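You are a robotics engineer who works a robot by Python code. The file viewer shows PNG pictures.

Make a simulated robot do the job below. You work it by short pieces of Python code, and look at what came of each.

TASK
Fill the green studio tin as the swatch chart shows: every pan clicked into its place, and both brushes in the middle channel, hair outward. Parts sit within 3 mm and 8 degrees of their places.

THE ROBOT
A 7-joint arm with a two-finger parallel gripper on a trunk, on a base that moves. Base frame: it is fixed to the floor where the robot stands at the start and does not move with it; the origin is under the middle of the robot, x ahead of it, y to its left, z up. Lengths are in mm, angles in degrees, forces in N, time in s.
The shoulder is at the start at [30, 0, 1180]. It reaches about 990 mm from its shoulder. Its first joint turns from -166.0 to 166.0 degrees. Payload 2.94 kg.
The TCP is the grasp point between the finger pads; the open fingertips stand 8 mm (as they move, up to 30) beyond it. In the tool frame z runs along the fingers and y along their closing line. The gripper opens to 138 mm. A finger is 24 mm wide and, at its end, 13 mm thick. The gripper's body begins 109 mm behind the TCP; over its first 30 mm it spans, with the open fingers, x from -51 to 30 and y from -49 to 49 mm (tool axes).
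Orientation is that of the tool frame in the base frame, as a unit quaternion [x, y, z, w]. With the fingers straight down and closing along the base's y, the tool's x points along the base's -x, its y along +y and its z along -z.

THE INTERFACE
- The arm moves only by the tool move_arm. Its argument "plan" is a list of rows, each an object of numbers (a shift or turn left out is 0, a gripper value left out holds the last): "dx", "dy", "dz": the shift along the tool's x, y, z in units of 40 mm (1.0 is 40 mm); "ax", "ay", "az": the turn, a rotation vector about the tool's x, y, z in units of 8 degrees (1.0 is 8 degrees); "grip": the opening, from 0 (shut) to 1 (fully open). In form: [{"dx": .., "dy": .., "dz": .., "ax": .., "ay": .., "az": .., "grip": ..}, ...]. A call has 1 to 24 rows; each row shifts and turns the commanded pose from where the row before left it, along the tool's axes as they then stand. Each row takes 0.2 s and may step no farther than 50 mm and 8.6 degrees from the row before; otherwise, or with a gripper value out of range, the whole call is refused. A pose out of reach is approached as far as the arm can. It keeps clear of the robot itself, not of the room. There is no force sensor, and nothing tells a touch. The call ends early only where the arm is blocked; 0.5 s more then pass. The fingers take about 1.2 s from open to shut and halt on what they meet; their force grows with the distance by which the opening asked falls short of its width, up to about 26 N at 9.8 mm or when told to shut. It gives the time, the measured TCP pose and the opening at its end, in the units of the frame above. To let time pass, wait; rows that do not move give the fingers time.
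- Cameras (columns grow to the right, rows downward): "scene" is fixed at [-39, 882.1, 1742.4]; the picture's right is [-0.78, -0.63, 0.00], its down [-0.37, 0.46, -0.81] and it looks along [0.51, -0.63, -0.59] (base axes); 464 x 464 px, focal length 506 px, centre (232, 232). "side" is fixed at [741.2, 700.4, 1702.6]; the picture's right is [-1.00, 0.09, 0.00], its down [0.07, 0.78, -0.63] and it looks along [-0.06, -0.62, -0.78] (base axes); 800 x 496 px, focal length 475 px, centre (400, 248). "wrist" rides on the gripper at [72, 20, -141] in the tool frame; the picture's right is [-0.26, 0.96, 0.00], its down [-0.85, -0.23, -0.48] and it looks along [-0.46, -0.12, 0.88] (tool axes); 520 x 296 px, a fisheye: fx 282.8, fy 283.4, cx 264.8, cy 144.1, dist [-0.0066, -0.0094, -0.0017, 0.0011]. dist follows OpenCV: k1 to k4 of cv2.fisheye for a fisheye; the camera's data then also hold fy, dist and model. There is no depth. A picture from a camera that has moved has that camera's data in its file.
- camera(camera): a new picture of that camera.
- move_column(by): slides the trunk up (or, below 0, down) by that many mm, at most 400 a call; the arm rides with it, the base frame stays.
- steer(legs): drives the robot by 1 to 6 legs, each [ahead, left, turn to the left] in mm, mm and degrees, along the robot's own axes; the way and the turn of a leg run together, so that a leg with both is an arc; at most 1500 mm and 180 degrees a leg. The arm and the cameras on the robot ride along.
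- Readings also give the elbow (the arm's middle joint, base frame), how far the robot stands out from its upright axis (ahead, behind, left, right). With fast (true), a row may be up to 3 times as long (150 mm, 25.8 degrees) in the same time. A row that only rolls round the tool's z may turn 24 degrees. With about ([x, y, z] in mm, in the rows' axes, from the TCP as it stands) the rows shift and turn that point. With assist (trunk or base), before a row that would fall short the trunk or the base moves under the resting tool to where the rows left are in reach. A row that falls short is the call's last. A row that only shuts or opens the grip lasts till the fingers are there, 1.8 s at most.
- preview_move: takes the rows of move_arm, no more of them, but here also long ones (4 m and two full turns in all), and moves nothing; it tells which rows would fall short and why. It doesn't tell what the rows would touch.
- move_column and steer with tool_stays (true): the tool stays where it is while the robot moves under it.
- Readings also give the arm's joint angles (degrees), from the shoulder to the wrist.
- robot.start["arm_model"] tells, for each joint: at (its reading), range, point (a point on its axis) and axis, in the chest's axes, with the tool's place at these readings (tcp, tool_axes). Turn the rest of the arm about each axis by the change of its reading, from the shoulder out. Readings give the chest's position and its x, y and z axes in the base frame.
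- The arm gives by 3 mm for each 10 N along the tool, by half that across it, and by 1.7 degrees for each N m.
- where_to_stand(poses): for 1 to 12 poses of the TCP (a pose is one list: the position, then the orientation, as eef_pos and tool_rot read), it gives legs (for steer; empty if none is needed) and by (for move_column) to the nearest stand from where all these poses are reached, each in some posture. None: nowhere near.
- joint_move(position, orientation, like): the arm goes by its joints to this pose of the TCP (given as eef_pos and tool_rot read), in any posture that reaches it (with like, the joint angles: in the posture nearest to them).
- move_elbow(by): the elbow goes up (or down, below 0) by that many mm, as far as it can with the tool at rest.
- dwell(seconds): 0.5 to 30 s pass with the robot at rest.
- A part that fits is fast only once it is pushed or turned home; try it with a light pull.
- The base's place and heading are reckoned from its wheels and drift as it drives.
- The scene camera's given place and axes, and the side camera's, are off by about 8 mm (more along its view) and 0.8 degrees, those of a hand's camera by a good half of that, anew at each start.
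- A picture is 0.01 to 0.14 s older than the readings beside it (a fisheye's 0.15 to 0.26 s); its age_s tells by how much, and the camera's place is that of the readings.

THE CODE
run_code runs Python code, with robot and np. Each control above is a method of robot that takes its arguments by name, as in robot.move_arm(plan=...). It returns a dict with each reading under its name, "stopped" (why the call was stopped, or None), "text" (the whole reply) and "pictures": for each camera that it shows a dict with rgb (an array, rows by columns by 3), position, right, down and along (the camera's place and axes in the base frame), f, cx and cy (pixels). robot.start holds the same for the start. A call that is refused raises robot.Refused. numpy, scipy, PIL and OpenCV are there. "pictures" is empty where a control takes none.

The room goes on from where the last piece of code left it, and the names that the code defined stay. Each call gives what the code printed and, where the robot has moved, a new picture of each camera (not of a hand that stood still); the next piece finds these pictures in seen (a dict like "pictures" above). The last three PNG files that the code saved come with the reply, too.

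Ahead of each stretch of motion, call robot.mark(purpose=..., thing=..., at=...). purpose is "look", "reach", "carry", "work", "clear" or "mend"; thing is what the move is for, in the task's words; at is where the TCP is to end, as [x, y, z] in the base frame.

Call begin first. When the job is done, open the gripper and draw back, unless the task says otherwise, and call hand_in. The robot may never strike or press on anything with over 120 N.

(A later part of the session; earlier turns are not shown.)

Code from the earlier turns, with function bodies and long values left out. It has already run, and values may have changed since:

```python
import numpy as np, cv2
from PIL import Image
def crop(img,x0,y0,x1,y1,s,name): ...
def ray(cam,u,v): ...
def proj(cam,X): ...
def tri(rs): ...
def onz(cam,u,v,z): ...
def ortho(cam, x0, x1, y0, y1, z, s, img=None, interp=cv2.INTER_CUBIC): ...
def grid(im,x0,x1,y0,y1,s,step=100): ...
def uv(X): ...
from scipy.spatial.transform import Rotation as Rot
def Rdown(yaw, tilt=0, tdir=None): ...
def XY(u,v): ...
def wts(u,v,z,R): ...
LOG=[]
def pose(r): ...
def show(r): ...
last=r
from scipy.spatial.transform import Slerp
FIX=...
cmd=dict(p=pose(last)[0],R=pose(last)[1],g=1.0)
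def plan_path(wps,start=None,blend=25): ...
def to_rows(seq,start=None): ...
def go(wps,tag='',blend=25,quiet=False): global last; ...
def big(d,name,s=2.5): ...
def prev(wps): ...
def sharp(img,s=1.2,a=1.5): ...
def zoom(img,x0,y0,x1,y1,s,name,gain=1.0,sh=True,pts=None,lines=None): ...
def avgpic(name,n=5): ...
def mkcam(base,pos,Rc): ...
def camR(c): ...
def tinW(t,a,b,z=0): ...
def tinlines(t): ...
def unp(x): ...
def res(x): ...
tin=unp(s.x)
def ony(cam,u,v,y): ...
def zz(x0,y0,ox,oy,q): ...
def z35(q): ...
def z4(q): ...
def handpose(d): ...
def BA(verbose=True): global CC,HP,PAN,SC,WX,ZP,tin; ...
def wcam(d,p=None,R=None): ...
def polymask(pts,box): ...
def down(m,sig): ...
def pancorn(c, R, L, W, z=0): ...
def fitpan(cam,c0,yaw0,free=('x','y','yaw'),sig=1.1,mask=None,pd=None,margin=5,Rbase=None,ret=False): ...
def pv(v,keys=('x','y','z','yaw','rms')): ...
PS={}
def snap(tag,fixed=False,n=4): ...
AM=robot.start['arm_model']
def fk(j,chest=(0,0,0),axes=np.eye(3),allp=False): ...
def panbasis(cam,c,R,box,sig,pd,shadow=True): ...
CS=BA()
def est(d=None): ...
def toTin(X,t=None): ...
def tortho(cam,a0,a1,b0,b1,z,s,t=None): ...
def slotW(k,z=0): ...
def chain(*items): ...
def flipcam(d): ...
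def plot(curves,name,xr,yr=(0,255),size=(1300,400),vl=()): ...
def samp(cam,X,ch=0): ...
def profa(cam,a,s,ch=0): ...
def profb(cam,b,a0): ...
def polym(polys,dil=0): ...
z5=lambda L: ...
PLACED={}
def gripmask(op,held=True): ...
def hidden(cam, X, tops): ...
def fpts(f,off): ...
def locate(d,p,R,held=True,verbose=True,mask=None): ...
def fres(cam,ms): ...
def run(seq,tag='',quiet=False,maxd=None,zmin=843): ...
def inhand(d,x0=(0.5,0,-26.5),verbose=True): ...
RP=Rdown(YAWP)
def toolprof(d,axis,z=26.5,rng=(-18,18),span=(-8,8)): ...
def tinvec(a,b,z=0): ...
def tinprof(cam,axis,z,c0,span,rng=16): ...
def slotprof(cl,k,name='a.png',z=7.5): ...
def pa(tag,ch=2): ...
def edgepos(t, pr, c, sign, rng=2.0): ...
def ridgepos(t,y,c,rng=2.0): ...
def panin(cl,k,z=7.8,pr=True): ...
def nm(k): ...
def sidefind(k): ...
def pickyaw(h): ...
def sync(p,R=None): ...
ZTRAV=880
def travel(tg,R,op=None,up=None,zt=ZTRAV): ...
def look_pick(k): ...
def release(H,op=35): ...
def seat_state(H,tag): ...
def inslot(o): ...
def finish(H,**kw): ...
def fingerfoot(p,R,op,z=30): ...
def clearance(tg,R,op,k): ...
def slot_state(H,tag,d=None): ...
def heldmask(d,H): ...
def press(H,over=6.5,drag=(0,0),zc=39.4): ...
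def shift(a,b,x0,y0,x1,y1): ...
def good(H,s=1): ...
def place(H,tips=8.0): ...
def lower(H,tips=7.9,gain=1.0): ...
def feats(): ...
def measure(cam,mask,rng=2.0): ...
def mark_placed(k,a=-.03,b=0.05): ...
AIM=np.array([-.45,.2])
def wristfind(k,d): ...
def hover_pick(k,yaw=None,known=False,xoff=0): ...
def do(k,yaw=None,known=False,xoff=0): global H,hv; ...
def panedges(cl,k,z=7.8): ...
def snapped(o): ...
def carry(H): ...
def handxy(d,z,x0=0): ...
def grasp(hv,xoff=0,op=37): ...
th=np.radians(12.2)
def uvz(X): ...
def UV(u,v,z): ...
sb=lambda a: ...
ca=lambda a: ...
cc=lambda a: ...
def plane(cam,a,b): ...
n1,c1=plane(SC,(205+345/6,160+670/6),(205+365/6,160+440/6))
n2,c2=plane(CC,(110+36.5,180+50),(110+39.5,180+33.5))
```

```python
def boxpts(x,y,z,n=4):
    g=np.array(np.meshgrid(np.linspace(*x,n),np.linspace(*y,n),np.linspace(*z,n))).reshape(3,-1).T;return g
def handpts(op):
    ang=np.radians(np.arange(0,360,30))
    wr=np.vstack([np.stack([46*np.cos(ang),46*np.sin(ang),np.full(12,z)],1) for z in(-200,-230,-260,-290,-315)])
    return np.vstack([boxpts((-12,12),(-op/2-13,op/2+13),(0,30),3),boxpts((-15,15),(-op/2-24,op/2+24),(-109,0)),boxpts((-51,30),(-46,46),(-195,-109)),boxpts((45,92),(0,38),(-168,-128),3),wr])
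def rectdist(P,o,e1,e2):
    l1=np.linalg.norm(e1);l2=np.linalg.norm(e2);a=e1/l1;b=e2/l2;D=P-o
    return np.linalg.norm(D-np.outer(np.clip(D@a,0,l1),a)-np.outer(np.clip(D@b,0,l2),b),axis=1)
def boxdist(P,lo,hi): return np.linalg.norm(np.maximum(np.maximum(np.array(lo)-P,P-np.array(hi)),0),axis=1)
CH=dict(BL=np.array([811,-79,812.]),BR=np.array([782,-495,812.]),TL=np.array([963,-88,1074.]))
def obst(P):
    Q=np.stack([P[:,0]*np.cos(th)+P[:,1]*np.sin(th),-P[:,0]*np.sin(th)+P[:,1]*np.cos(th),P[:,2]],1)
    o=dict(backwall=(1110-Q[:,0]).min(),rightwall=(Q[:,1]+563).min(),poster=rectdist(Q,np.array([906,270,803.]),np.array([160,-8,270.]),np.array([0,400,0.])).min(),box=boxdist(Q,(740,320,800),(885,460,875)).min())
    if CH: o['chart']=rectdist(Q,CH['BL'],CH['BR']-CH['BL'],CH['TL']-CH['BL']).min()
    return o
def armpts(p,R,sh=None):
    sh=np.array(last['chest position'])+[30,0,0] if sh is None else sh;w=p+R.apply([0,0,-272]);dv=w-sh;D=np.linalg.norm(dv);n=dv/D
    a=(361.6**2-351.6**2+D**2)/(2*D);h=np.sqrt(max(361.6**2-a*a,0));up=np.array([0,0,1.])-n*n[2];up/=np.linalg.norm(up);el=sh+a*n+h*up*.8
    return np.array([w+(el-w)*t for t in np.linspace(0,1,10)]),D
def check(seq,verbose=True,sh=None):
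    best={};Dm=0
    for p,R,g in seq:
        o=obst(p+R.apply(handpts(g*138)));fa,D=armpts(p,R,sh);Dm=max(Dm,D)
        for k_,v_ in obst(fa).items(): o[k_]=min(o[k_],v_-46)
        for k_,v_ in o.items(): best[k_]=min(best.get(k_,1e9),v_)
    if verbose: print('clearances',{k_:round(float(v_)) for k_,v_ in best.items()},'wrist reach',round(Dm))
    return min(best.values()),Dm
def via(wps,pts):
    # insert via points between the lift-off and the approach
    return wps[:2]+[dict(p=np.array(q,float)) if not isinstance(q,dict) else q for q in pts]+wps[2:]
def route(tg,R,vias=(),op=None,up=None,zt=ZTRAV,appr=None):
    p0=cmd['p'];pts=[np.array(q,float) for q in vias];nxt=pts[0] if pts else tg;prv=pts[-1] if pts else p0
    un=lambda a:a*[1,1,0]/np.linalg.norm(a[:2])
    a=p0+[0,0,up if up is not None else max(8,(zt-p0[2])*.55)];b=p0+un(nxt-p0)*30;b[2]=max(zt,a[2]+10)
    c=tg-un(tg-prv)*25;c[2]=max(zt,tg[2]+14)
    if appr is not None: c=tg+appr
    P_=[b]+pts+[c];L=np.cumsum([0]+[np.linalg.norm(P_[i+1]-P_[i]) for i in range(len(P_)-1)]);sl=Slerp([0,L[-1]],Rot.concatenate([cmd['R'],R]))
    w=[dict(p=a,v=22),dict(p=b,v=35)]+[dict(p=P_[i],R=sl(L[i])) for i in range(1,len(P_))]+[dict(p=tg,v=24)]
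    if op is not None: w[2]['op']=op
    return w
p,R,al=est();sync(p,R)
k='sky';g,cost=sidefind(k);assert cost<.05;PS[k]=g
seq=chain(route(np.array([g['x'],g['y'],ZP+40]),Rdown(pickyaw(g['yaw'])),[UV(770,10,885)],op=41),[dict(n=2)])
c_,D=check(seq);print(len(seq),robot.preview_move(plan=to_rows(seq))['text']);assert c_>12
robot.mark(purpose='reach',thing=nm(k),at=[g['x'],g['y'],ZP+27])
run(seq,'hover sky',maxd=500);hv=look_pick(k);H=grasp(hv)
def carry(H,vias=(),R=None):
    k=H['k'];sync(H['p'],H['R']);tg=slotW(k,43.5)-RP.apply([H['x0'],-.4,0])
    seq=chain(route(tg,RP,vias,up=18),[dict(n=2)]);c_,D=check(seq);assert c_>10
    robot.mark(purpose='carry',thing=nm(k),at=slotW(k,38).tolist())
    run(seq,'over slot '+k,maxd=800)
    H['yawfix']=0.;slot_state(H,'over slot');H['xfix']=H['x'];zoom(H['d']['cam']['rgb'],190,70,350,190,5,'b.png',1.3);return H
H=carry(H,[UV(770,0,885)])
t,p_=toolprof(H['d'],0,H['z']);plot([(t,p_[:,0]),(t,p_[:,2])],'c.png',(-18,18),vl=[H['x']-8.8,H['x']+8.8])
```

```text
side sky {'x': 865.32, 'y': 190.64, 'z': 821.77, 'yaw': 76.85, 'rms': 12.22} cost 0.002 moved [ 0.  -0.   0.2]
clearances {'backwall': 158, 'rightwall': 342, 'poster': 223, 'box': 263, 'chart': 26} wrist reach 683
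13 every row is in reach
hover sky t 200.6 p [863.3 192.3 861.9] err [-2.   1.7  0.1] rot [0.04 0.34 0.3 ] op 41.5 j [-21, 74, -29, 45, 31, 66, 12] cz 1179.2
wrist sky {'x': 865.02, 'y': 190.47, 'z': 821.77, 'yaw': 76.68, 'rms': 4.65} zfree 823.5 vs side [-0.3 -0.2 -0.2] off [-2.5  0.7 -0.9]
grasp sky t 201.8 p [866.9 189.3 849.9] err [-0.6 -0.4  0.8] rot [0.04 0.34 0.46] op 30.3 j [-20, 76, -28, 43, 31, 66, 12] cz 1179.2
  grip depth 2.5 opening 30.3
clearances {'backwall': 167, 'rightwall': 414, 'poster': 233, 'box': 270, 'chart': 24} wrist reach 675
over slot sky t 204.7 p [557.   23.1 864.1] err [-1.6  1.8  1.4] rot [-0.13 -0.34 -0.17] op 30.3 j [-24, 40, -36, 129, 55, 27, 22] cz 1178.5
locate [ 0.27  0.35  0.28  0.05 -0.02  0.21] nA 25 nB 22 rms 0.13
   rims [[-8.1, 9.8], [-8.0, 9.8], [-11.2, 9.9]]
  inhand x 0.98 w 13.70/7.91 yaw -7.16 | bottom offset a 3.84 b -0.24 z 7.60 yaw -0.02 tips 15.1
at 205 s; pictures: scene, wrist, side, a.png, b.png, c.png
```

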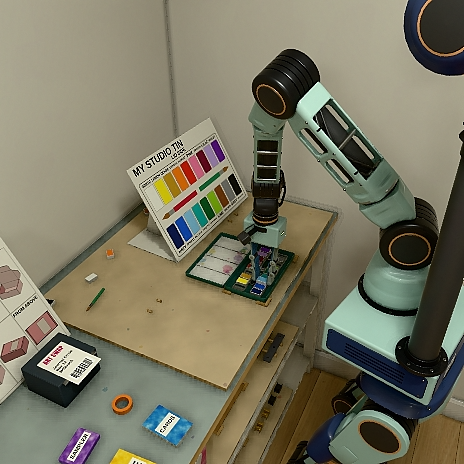

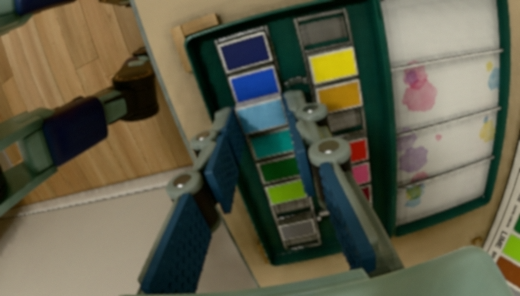

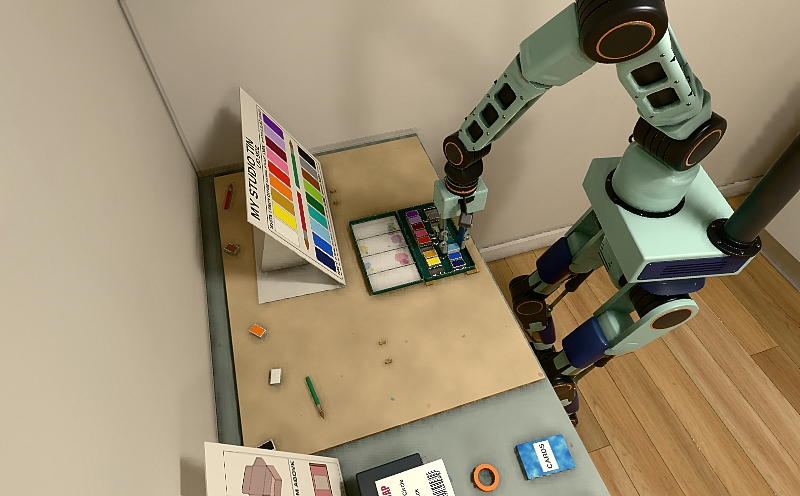

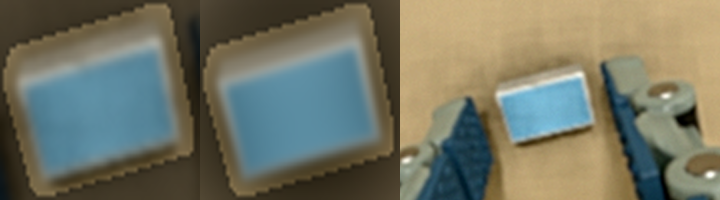

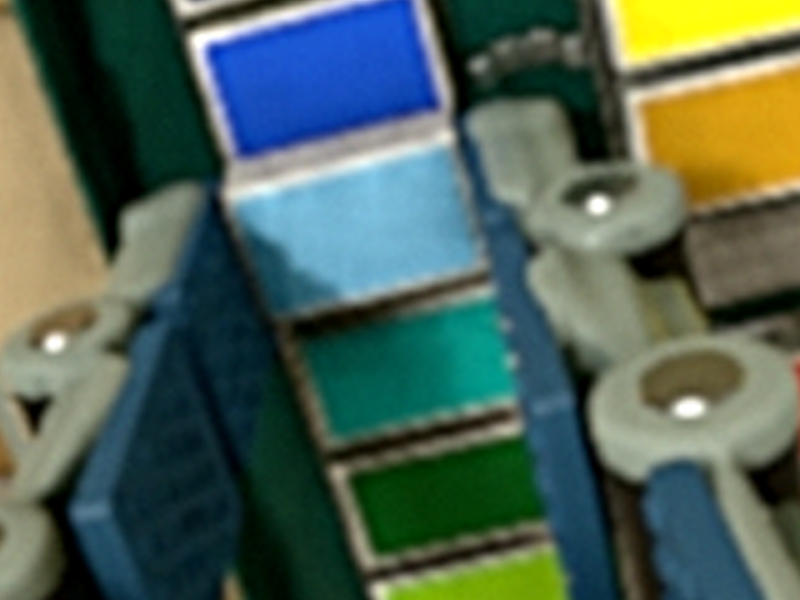

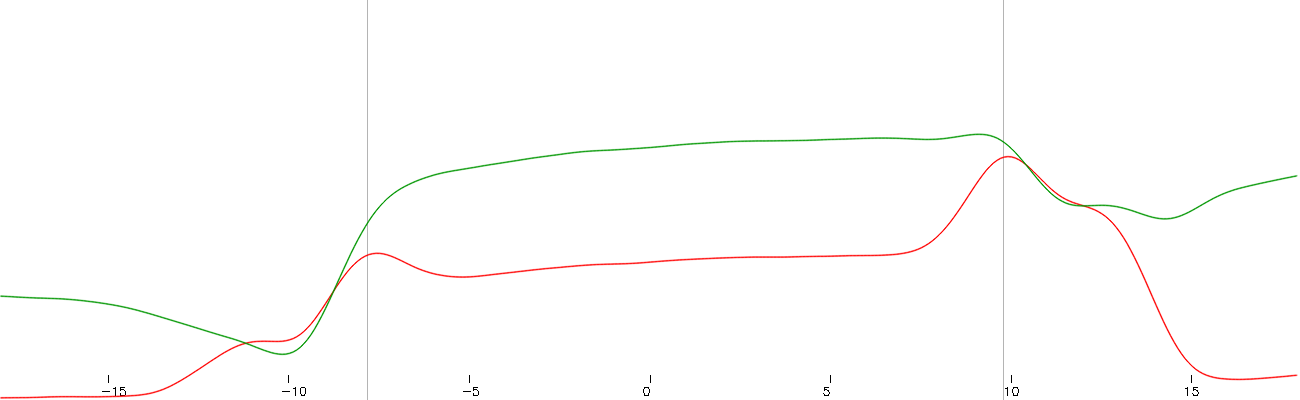

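```python
def lower(H,tips=7.9,gain=1.0):
    first=H['tips']-tips>2
    e=H['e'][:2]-AIM+(np.array([.2,.4]) if first else 0);dl=tinvec(-e[0]*gain,-e[1]*gain,tips-H['tips']);R=cmd['R']
    if abs(H['ye'])>.5: R=Rot.from_euler('z',-H['ye'],degrees=True)*R
    assert np.linalg.norm(dl)<16 and abs(H['ye'])<6
    f_=0 if abs(H['e'][0])>2 else .4
    w=[dict(p=cmd['p']+dl*[1,1,f_],R=R,n=1),dict(p=cmd['p']+dl,n=1 if f_ else 2)] if first else [dict(p=cmd['p']+dl,R=R,n=1)]
    run(chain(*[[x_] for x_ in w],[dict(n=2)]),'lower '+H['k'],maxd=16)
    slot_state(H,'low');zoom(H['d']['cam']['rgb'],190,70,350,190,5,'b.png',1.3);return H
H=place(H,8.4)
```

```text
lower sky t 205.8 p [557.   18.6 858.8] err [-2.6  1.7  2.8] rot [-0.45 -0.37 -0.26] op 30.5 j [-24, 42, -36, 129, 57, 27, 20] cz 1180.5
locate [ 1.1   0.66 -0.84  0.16 -0.01  0.13] nA 24 nB 22 rms 0.13
   rims [[-8.1, 9.8], [-7.8, 9.8], [-10.2, 9.8]]
  inhand x 0.99 w 12.97/7.61 yaw -1.43 | bottom offset a -0.80 b 0.19 z 0.48 yaw -0.14 tips 8.0
release sky t 207.2 p [557.8  18.6 861.5] err [-1.8  1.7 -0.5] rot [ 0.07  0.09 -0.33] op 34.6 j [-24, 41, -36, 128, 56, 28, 20] cz 1180.3
locate [ 0.35  0.59 -0.71  0.17 -0.01  0.17] nA 24 nB 23 rms 0.13
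sky {'a': -0.1, 'wa': 18.07, 'yaw': 0.15, 'b': 0.08, 'wb': 29.11}
  hand [-1.55  0.5  41.71]
press sky t 208.9 p [558.9  21.1 856.9] err [0.2 2.8 7.1] rot [ 0.04 -0.32 -0.33] op 0.2 j [-23, 42, -35, 128, 57, 27, 20] cz 1181.0
  pressed to hand z 36.8 (seat 36.0)
lift sky t 209.8 p [557.8  19.7 868.6] err [-0.9  1.4 -0.7] rot [ 0.04 -0.32 -0.33] op 41.2 j [-25, 40, -37, 129, 55, 28, 22] cz 1180.1
locate [ 0.34  0.76 -0.46  0.11  0.01  0.07] nA 24 nB 23 rms 0.12
sky {'a': -0.1, 'wa': 18.06, 'yaw': 0.44, 'b': 0.11, 'wb': 29.12}
  hand [-0.47 -0.34 49.43]
SNAPPED sky
at 210 s; pictures: scene, wrist, side, b.png
```

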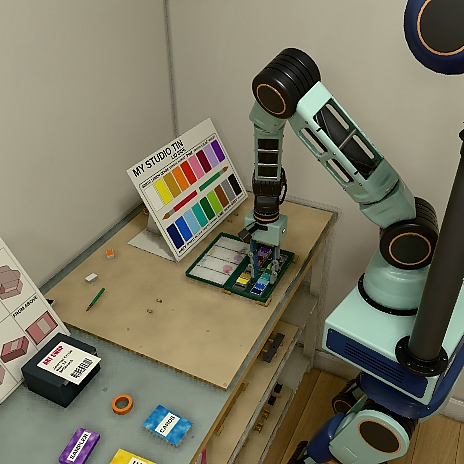

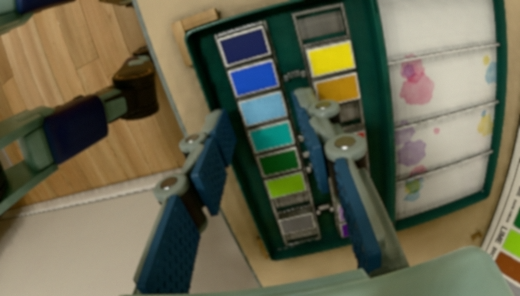

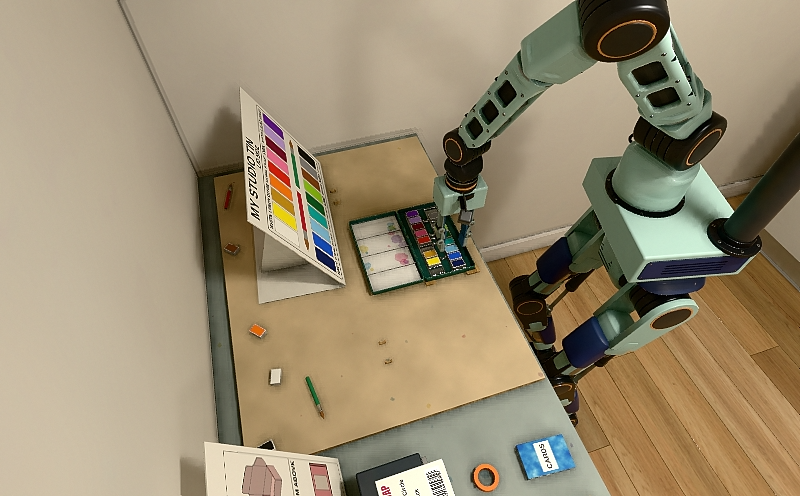

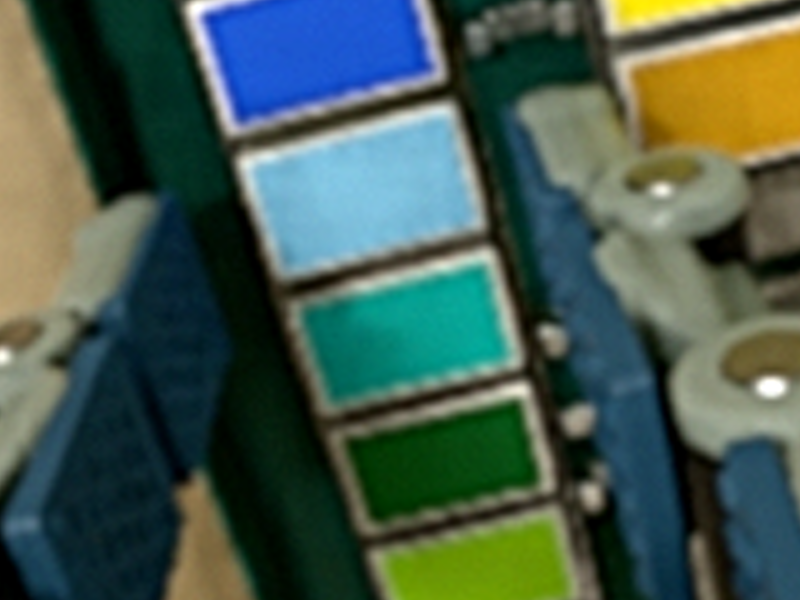

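```python
tg_={l['tag']:l for l in LOG}
A=tg_['look1'];B=tg_['look2']
print('knee front',[uvz(tri([ray(CS[2],364/2.5,v1/2.5),ray(SC,*q)])[0]).round(0) for v1,q in((90,(510,283)),)])
X,e=tri([ray(CS[2],362/2.5,135/2.5),ray(CS[3],372/2.5,262/2.5)]);print(uvz(X).round(0),e)
SC['rgb']=avgpic('side',4)['rgb'];CC['rgb']=avgpic('scene',4)['rgb']
zoom(SC['rgb'],480,200,720,440,4,'a.png',1.6,sh=False)
ims=[]
for t in('hover lilac','hover sky','hover blue','hover lime'):
    x=tg_[t];c=wcam(x);q=proj(c,UV(1022,222,ZP))[0];print(t,q.round())
    ims.append(np.clip(ortho(c,900,1040,370,510,ZP,3)*1.3,0,255).astype(np.uint8))
Image.fromarray(np.vstack([np.hstack(ims[:2]),np.hstack(ims[2:])])).save('b.png')
Image.fromarray(np.hstack([ortho(c_,900,1040,370,510,ZP,4) for c_ in(SC,CC)])).save('c.png')
```

```text
knee front [array([ 324., -137.,  514.])]
[ 302. -171.  481.] [np.float64(2.2916977373718157), np.float64(2.291697737371829)]
hover lilac [ 258. -184.]
hover sky [534.  88.]
hover blue [571.  75.]
hover lime [535. -22.]
at 210 s; pictures: a.png, b.png, c.png
```

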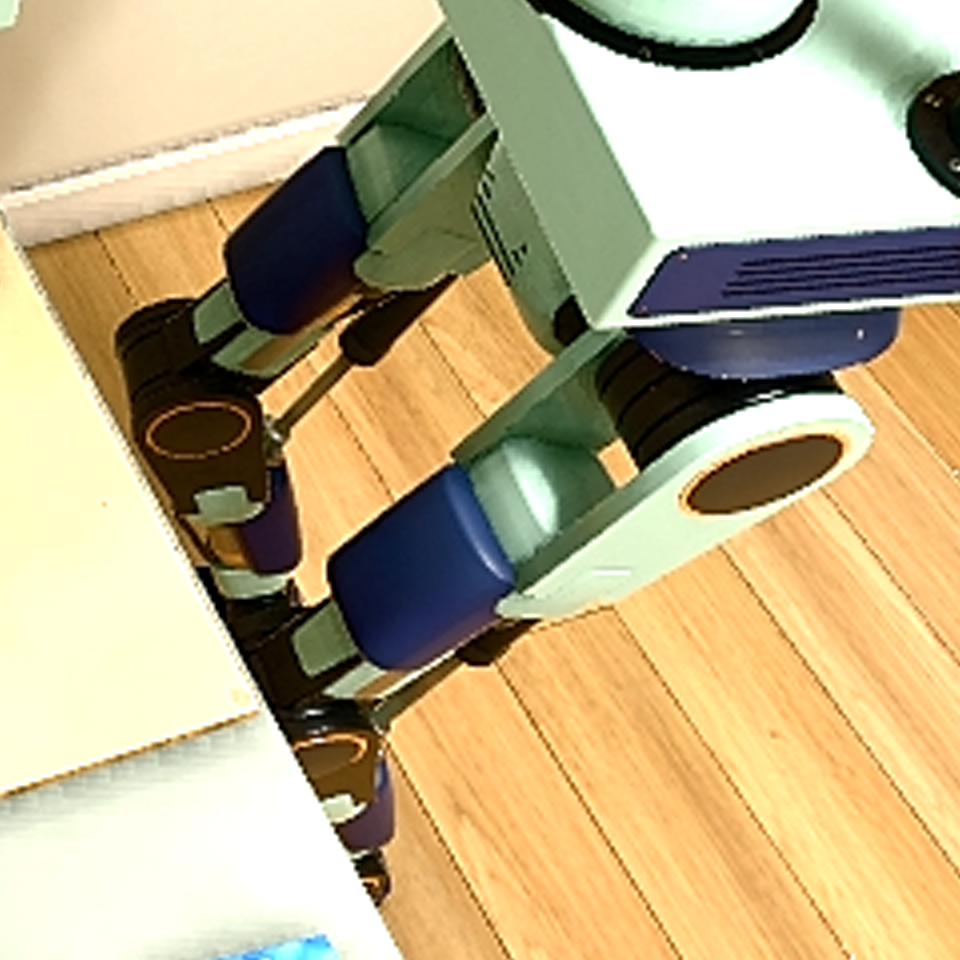

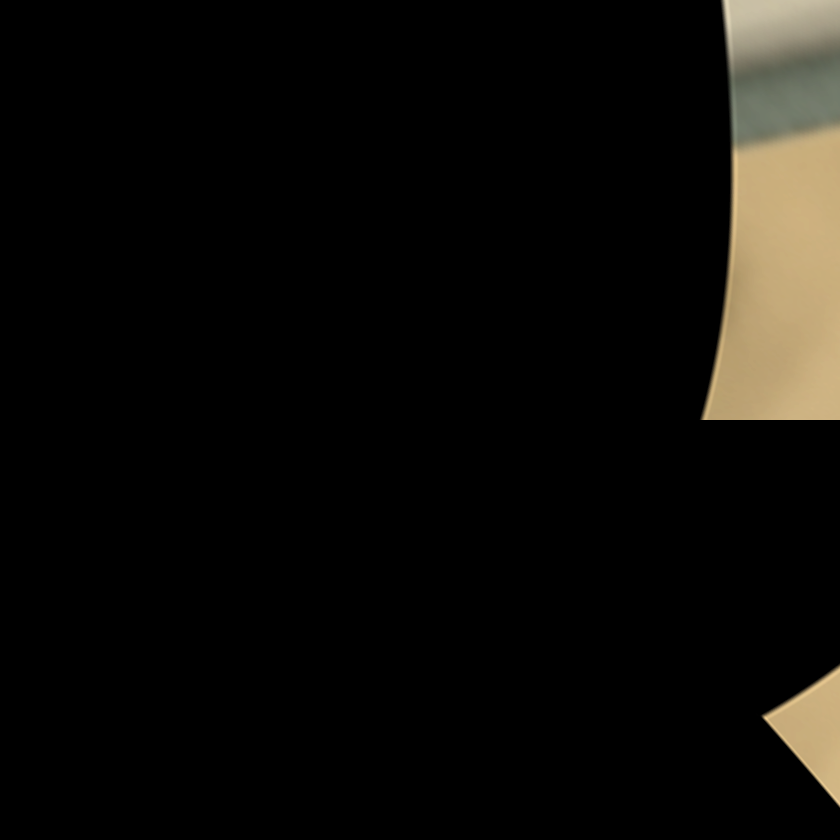

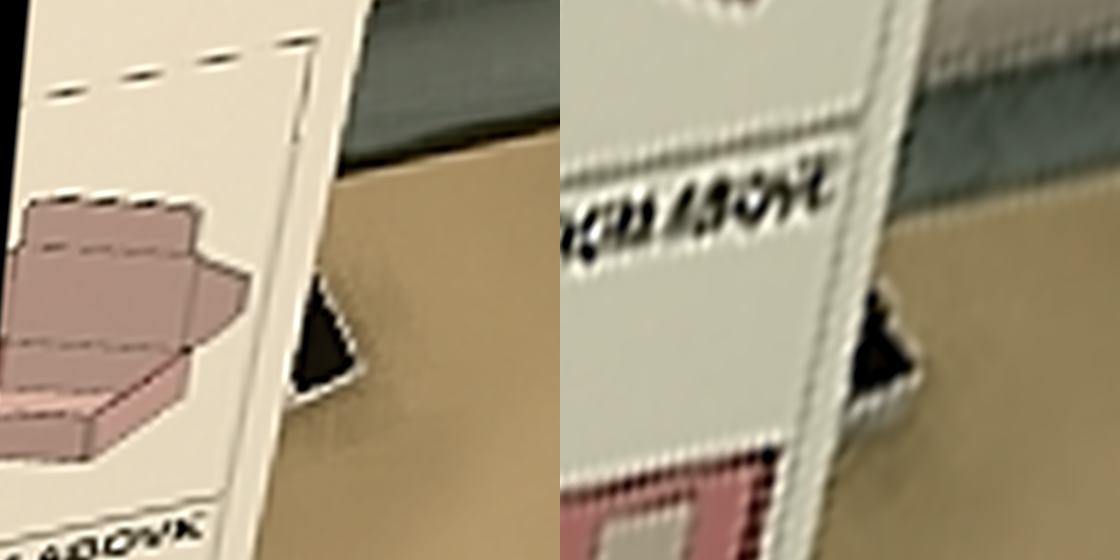

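```python
from PIL import Image
import numpy as np, inspect
ds=robot.camera(camera="scene"); dd=robot.camera(camera="side")
print(ds['text'][:1500])
Image.fromarray(ds['pictures']['scene']['rgb']).resize((928,928),Image.LANCZOS).save('a_scene.png')
Image.fromarray(dd['pictures']['side']['rgb']).resize((1600,992),Image.LANCZOS).save('a_side.png')
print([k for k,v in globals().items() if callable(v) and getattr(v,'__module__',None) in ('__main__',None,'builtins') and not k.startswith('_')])
```

```text
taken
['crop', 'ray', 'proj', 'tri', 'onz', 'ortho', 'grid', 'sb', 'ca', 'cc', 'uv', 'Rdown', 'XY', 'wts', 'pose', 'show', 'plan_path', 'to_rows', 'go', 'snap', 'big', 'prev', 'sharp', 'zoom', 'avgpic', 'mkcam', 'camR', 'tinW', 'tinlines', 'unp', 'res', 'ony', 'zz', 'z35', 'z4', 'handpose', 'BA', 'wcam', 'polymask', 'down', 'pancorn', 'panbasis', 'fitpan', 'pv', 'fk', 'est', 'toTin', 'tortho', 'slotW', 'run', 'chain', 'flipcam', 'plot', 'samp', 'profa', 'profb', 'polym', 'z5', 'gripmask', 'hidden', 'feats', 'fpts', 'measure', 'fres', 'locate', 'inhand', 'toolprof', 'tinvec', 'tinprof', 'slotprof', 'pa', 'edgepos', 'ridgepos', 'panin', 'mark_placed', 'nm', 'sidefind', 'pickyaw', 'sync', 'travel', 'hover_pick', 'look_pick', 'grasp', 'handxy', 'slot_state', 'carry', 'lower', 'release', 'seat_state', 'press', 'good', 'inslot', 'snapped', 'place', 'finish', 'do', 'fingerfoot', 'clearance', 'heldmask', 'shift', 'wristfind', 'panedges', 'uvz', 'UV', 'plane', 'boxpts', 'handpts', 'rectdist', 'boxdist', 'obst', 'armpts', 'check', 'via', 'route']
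at 210 s; pictures: a_scene.png, a_side.png
```

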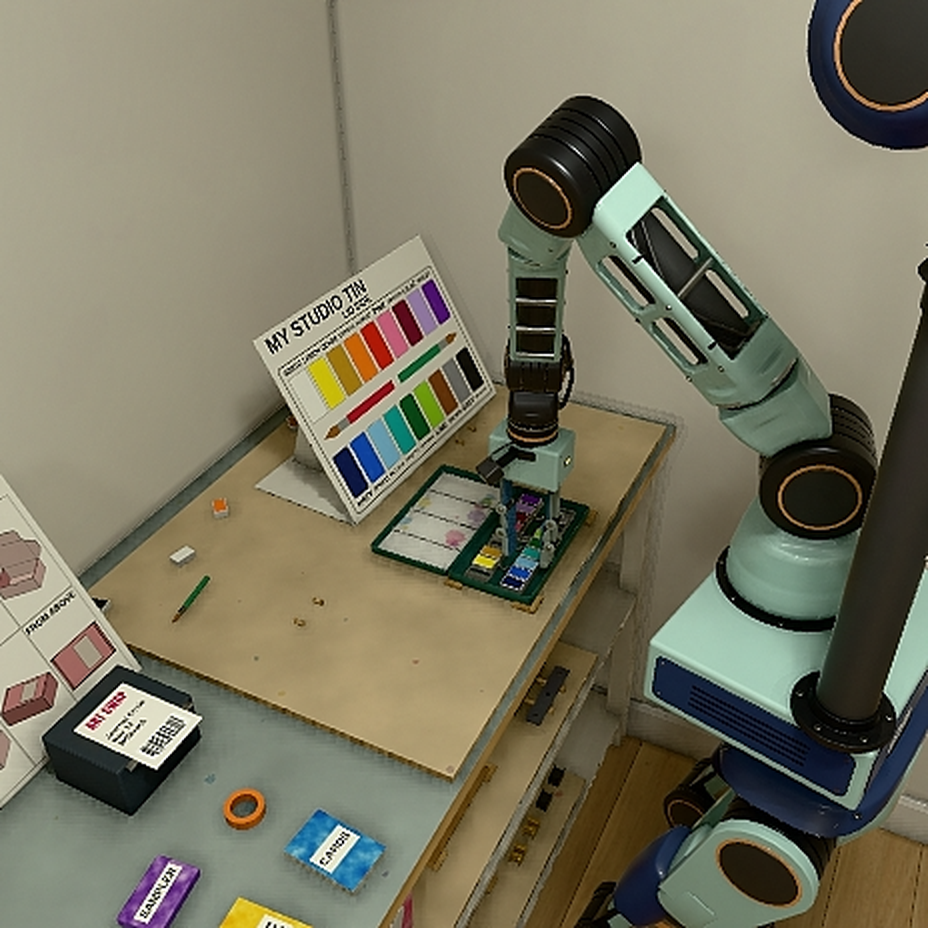

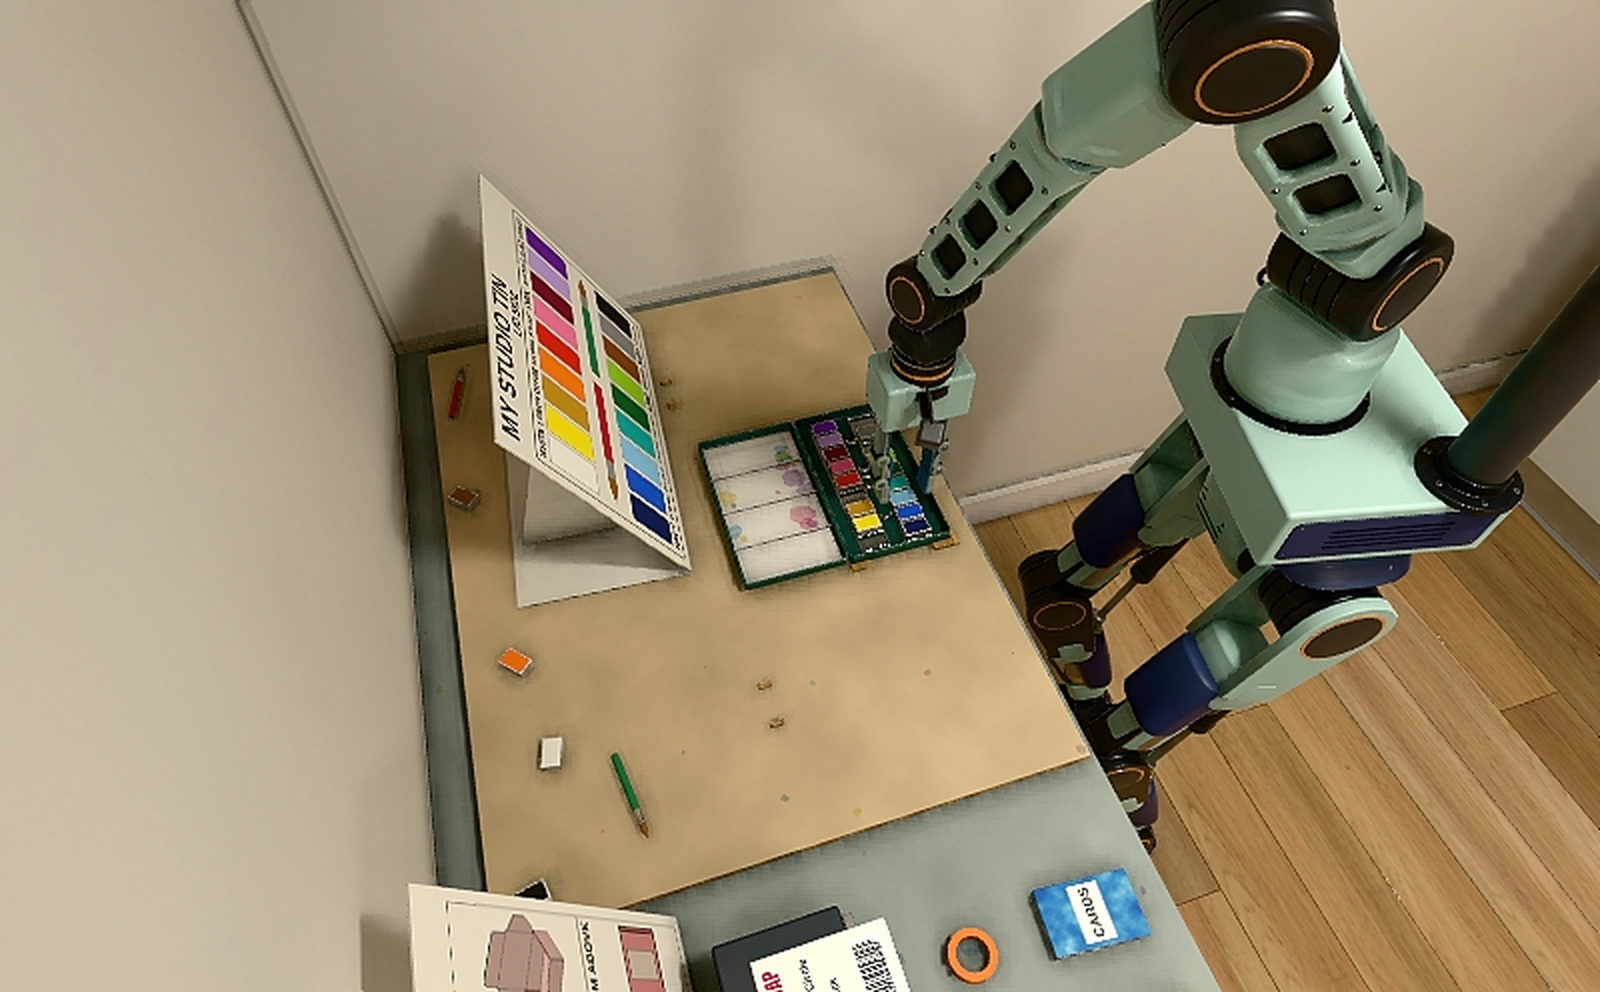

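```python
sp=robot.start['pictures']
a=zoom(sp['side']['rgb'],470,180,800,496,3.4,None,1.5)
S=avgpic('side',6);C_=avgpic('scene',6)
b=zoom(S['rgb'],470,180,800,496,3.4,None,1.5)
Image.fromarray(a).save('a.png');Image.fromarray(b).save('b.png')
c1=zoom(sp['scene']['rgb'],190,240,464,464,3.2,None,1.6);c2=zoom(C_['rgb'],190,240,464,464,3.2,None,1.6)
Image.fromarray(np.hstack([c1,c2])).save('c.png')
```

```text
at 210 s; pictures: a.png, b.png, c.png
```

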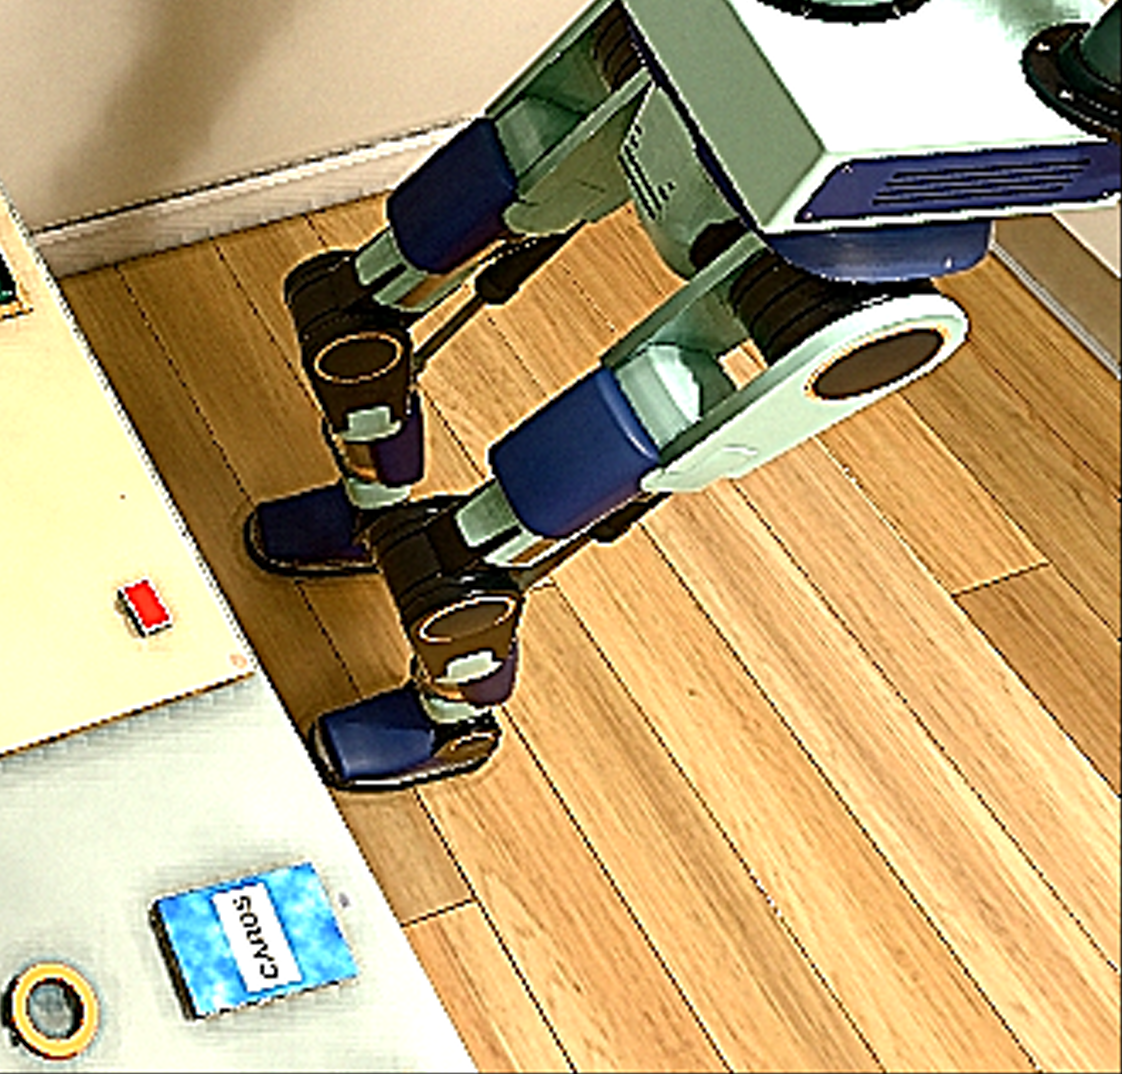

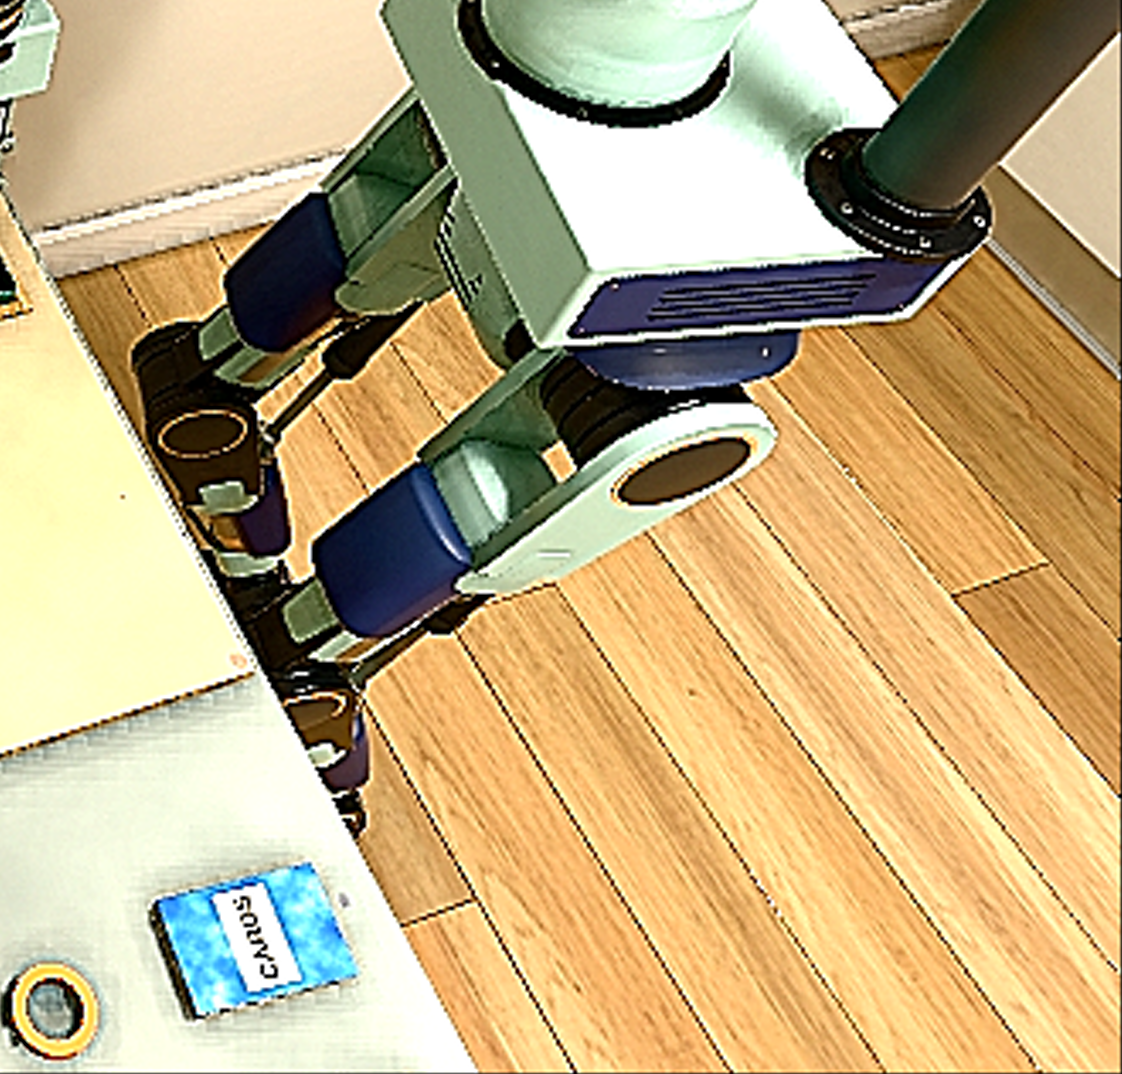

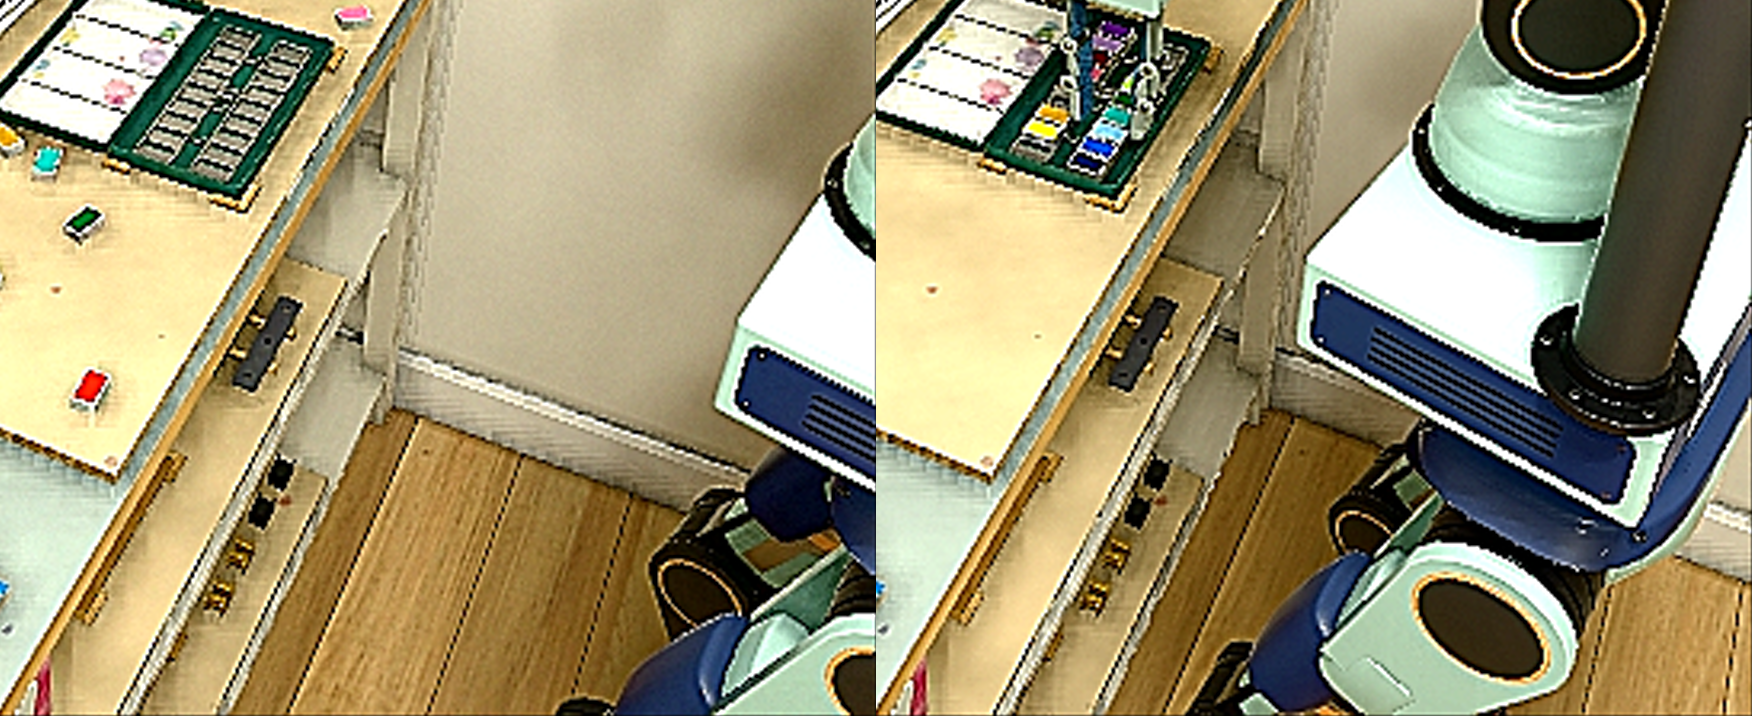

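```python
for nme,q,z in [('toe R',(542,337.4),15),('toe L',(561.8,399),15),('heel L',(470+500/3.4,180+735/3.4),15),('toe L outer',(470+345/3.4,180+785/3.4),5)]:
    print(nme,onz(SC,*q,z).round())
def onv(cam,px,v):
    o,d_=ray(cam,*px);o=uvz(o);d_=uvz(d_);return o+d_*(v-o[1])/d_[1]
def onu(cam,px,u):
    o,d_=ray(cam,*px);o=uvz(o);d_=uvz(d_);return o+d_*(u-o[0])/d_[0]
CC['rgb']=C_['rgb']
img=zoom(sp['scene']['rgb'],220,180,360,464,4.5,None,1.6)
# overlay lines of constant u at several heights
L=[proj(CC,[UV(u_,v_,z_) for v_ in (-560,300)]) for u_,z_ in((470,803),(470,0))]
L+= [proj(CC,[UV(470,-545,z_) for z_ in (0,803)])]
img2=zoom(sp['scene']['rgb'],220,180,360,464,4.5,None,1.6,lines=L)
Image.fromarray(np.hstack([img,img2])).save('a.png')
print('leg foot',uvz(onz(CC,310.3,371.3,0)).round())
for q in [(316.6,297.8),(310.3,358.1)]:
    print([onv(CC,q,v_).round() for v_ in (-500,-540)])
```

```text
toe R [  98. -126.   15.]
toe L [ 94. 122.  15.]
heel L [-110.  130.   15.]
toe L outer [ 69. 164.   5.]
leg foot [ 495. -527.    0.]
[array([ 500., -500.,  446.]), array([ 510., -540.,  408.])]
[array([ 495., -500.,  113.]), array([ 505., -540.,   65.])]
at 210 s; pictures: a.png
```

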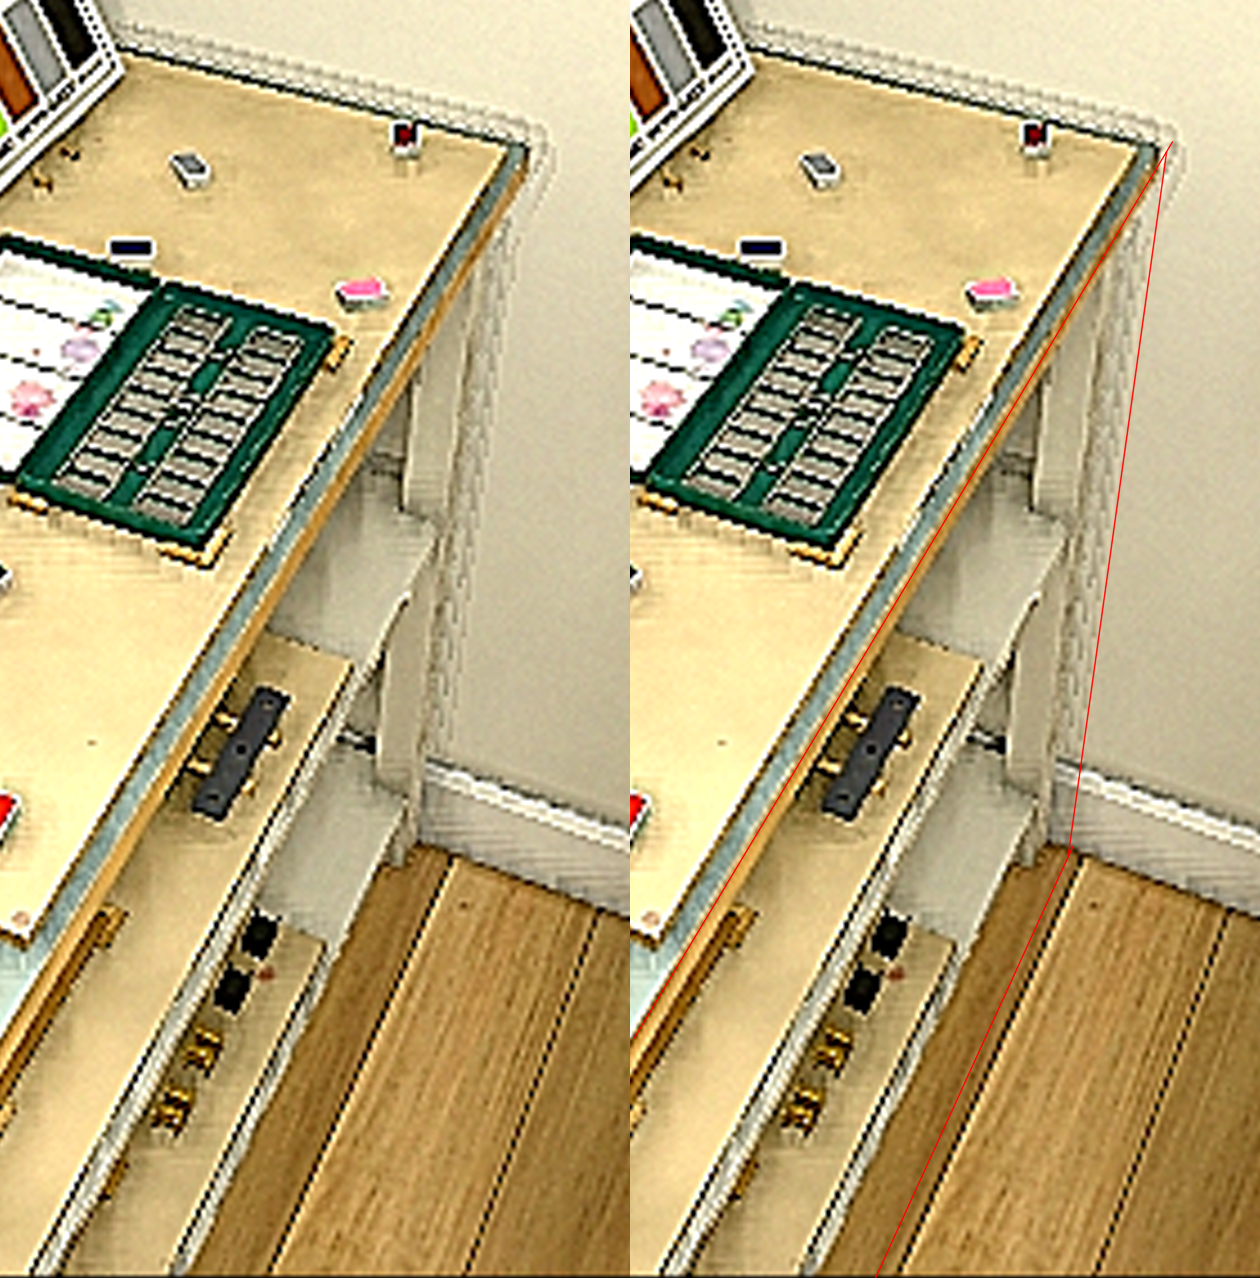

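```python
robot.mark(purpose='reach',thing='white pan',at=[948,299,849])
t0=last['clock'];r=robot.move_column(by=54);print(r['text']);last=r
ch0=np.array(r['chest position']);tg=UV(270,100,0);dl=(tg-ch0)[:2];a=np.radians(-6.2)
leg=[float(dl[0]*np.cos(a)-dl[1]*np.sin(a)),float(dl[0]*np.sin(a)+dl[1]*np.cos(a)),12.0];print(leg)
t0=r['clock'];r=robot.steer(legs=[leg]);last=r;print(r['text']);print('took',r['clock']-t0,'chest uv',uvz(r['chest position']).round(1))
```

```text
clock: 211.1
eef_pos: [558.6, 20.2, 922.2]
tool_rot: [0.628, 0.778, 0.002, 0.002]
opening: 40.9
joint angles: [-25.6, 39.6, -37.4, 129.3, 55.0, 28.1, 21.6]
elbow: [431.3, 152.9, 1495.2]
trunk travel left (down, up): [-454.0, 0.0]
robot x, y, heading: [161.8, 66.5, 0.6]
stands out: [444.0, 283.0, 283.0, 283.0]
chest position: [165.6, 66.8, 1231.8]
chest axes: [[1.0, 0.0029, 0.0001], [-0.0029, 1.0, -0.0001], [-0.0001, 0.0001, 1.0]]
[86.22230882769071, 79.15028353066049, 12.0]
clock: 214.4
eef_pos: [587.6, 75.6, 922.0]
tool_rot: [0.6, 0.8, 0.002, 0.003]
opening: 40.9
joint angles: [-25.6, 39.5, -37.4, 129.3, 54.9, 28.2, 21.7]
elbow: [446.9, 204.6, 1489.6]
trunk travel left (down, up): [-453.0, 1.0]
robot x, y, heading: [192.3, 99.4, 4.5]
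stands out: [445.0, 283.0, 283.0, 283.0]
chest position: [193.6, 96.0, 1232.2]
chest axes: [[0.9973, 0.0738, 0.0], [-0.0738, 0.9973, 0.0], [0.0, 0.0, 1.0]]
stopped in leg 1: the robot was blocked (the scanner: something stands in the base's way); the commanded pose is now the measured one
took 3.3000000000000114 chest uv [ 209.5   52.9 1232.2]
at 214 s; pictures: scene, wrist, side
```

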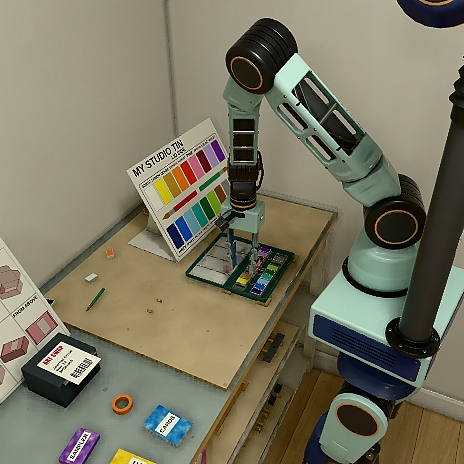

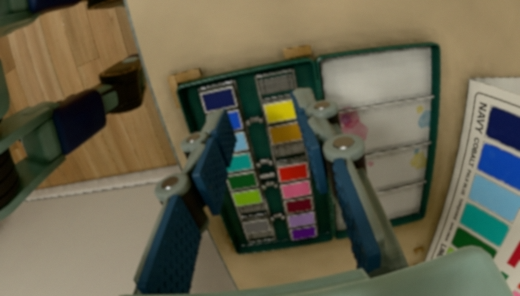

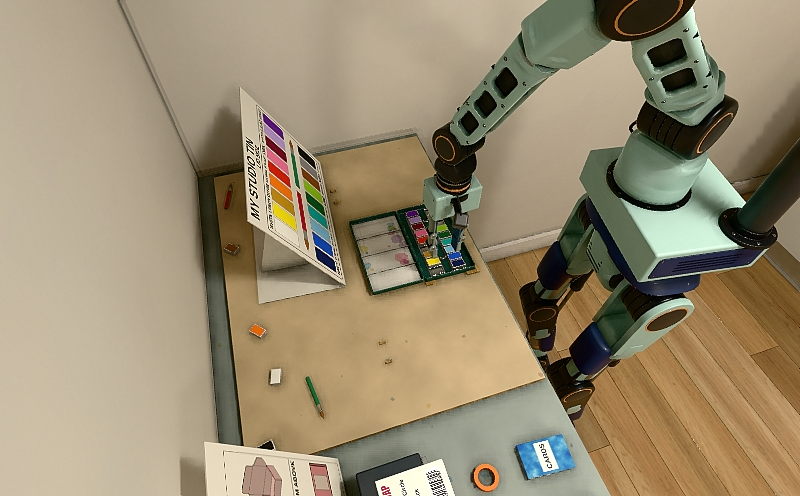

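```python
d=snap('after steer',n=6);p,R,al=est(d);print(al.round(1));sync(p,R)
pl,Rl=locate(d,p,R,held=False)
pl2,Rl2=locate(d,pl,Rl,held=False)
print('drift',(pl2-p).round(2),np.degrees((Rl2*R.inv()).as_rotvec()).round(2))
cl=wcam(d,pl2,Rl2)
Ls=[]
for k_,(a_,b_,z_) in PLACED.items():
    Ls.append(proj(cl,tinW(tin,a_+np.array([-9.5,9.5,9.5,-9.5,-9.5]),b_+np.array([-15,-15,15,15,-15]),z_)))
zoom(d['cam']['rgb'],160,40,460,270,4,'a.png',1.3,lines=Ls)
# max wrist reach from the arm model
for e in (2,5,8,10,14,20,30):
    j=list(AM['at']);j[3]=e;_,_,pts=fk(j,allp=True);print(e,np.linalg.norm(pts[5]-pts[1]).round(1),end='; ')
```

```text
[[587.6  75.6 922. ]
 [587.7  77.6 921.9]
 [588.4  77.8 922.3]]
locate [-0.39 -1.39  0.67  0.14  0.12  0.11] nA 21 nB 29 rms 0.27
locate [ 0.14 -0.09  0.33  0.11  0.07 -0.01] nA 21 nB 29 rms 0.27
drift [-0.25 -1.48  1.01] [0.25 0.19 0.1 ]
2 711.0; 5 712.2; 8 713.0; 10 713.2; 14 713.0; 20 711.0; 30 703.4;
at 214 s; pictures: a.png
```

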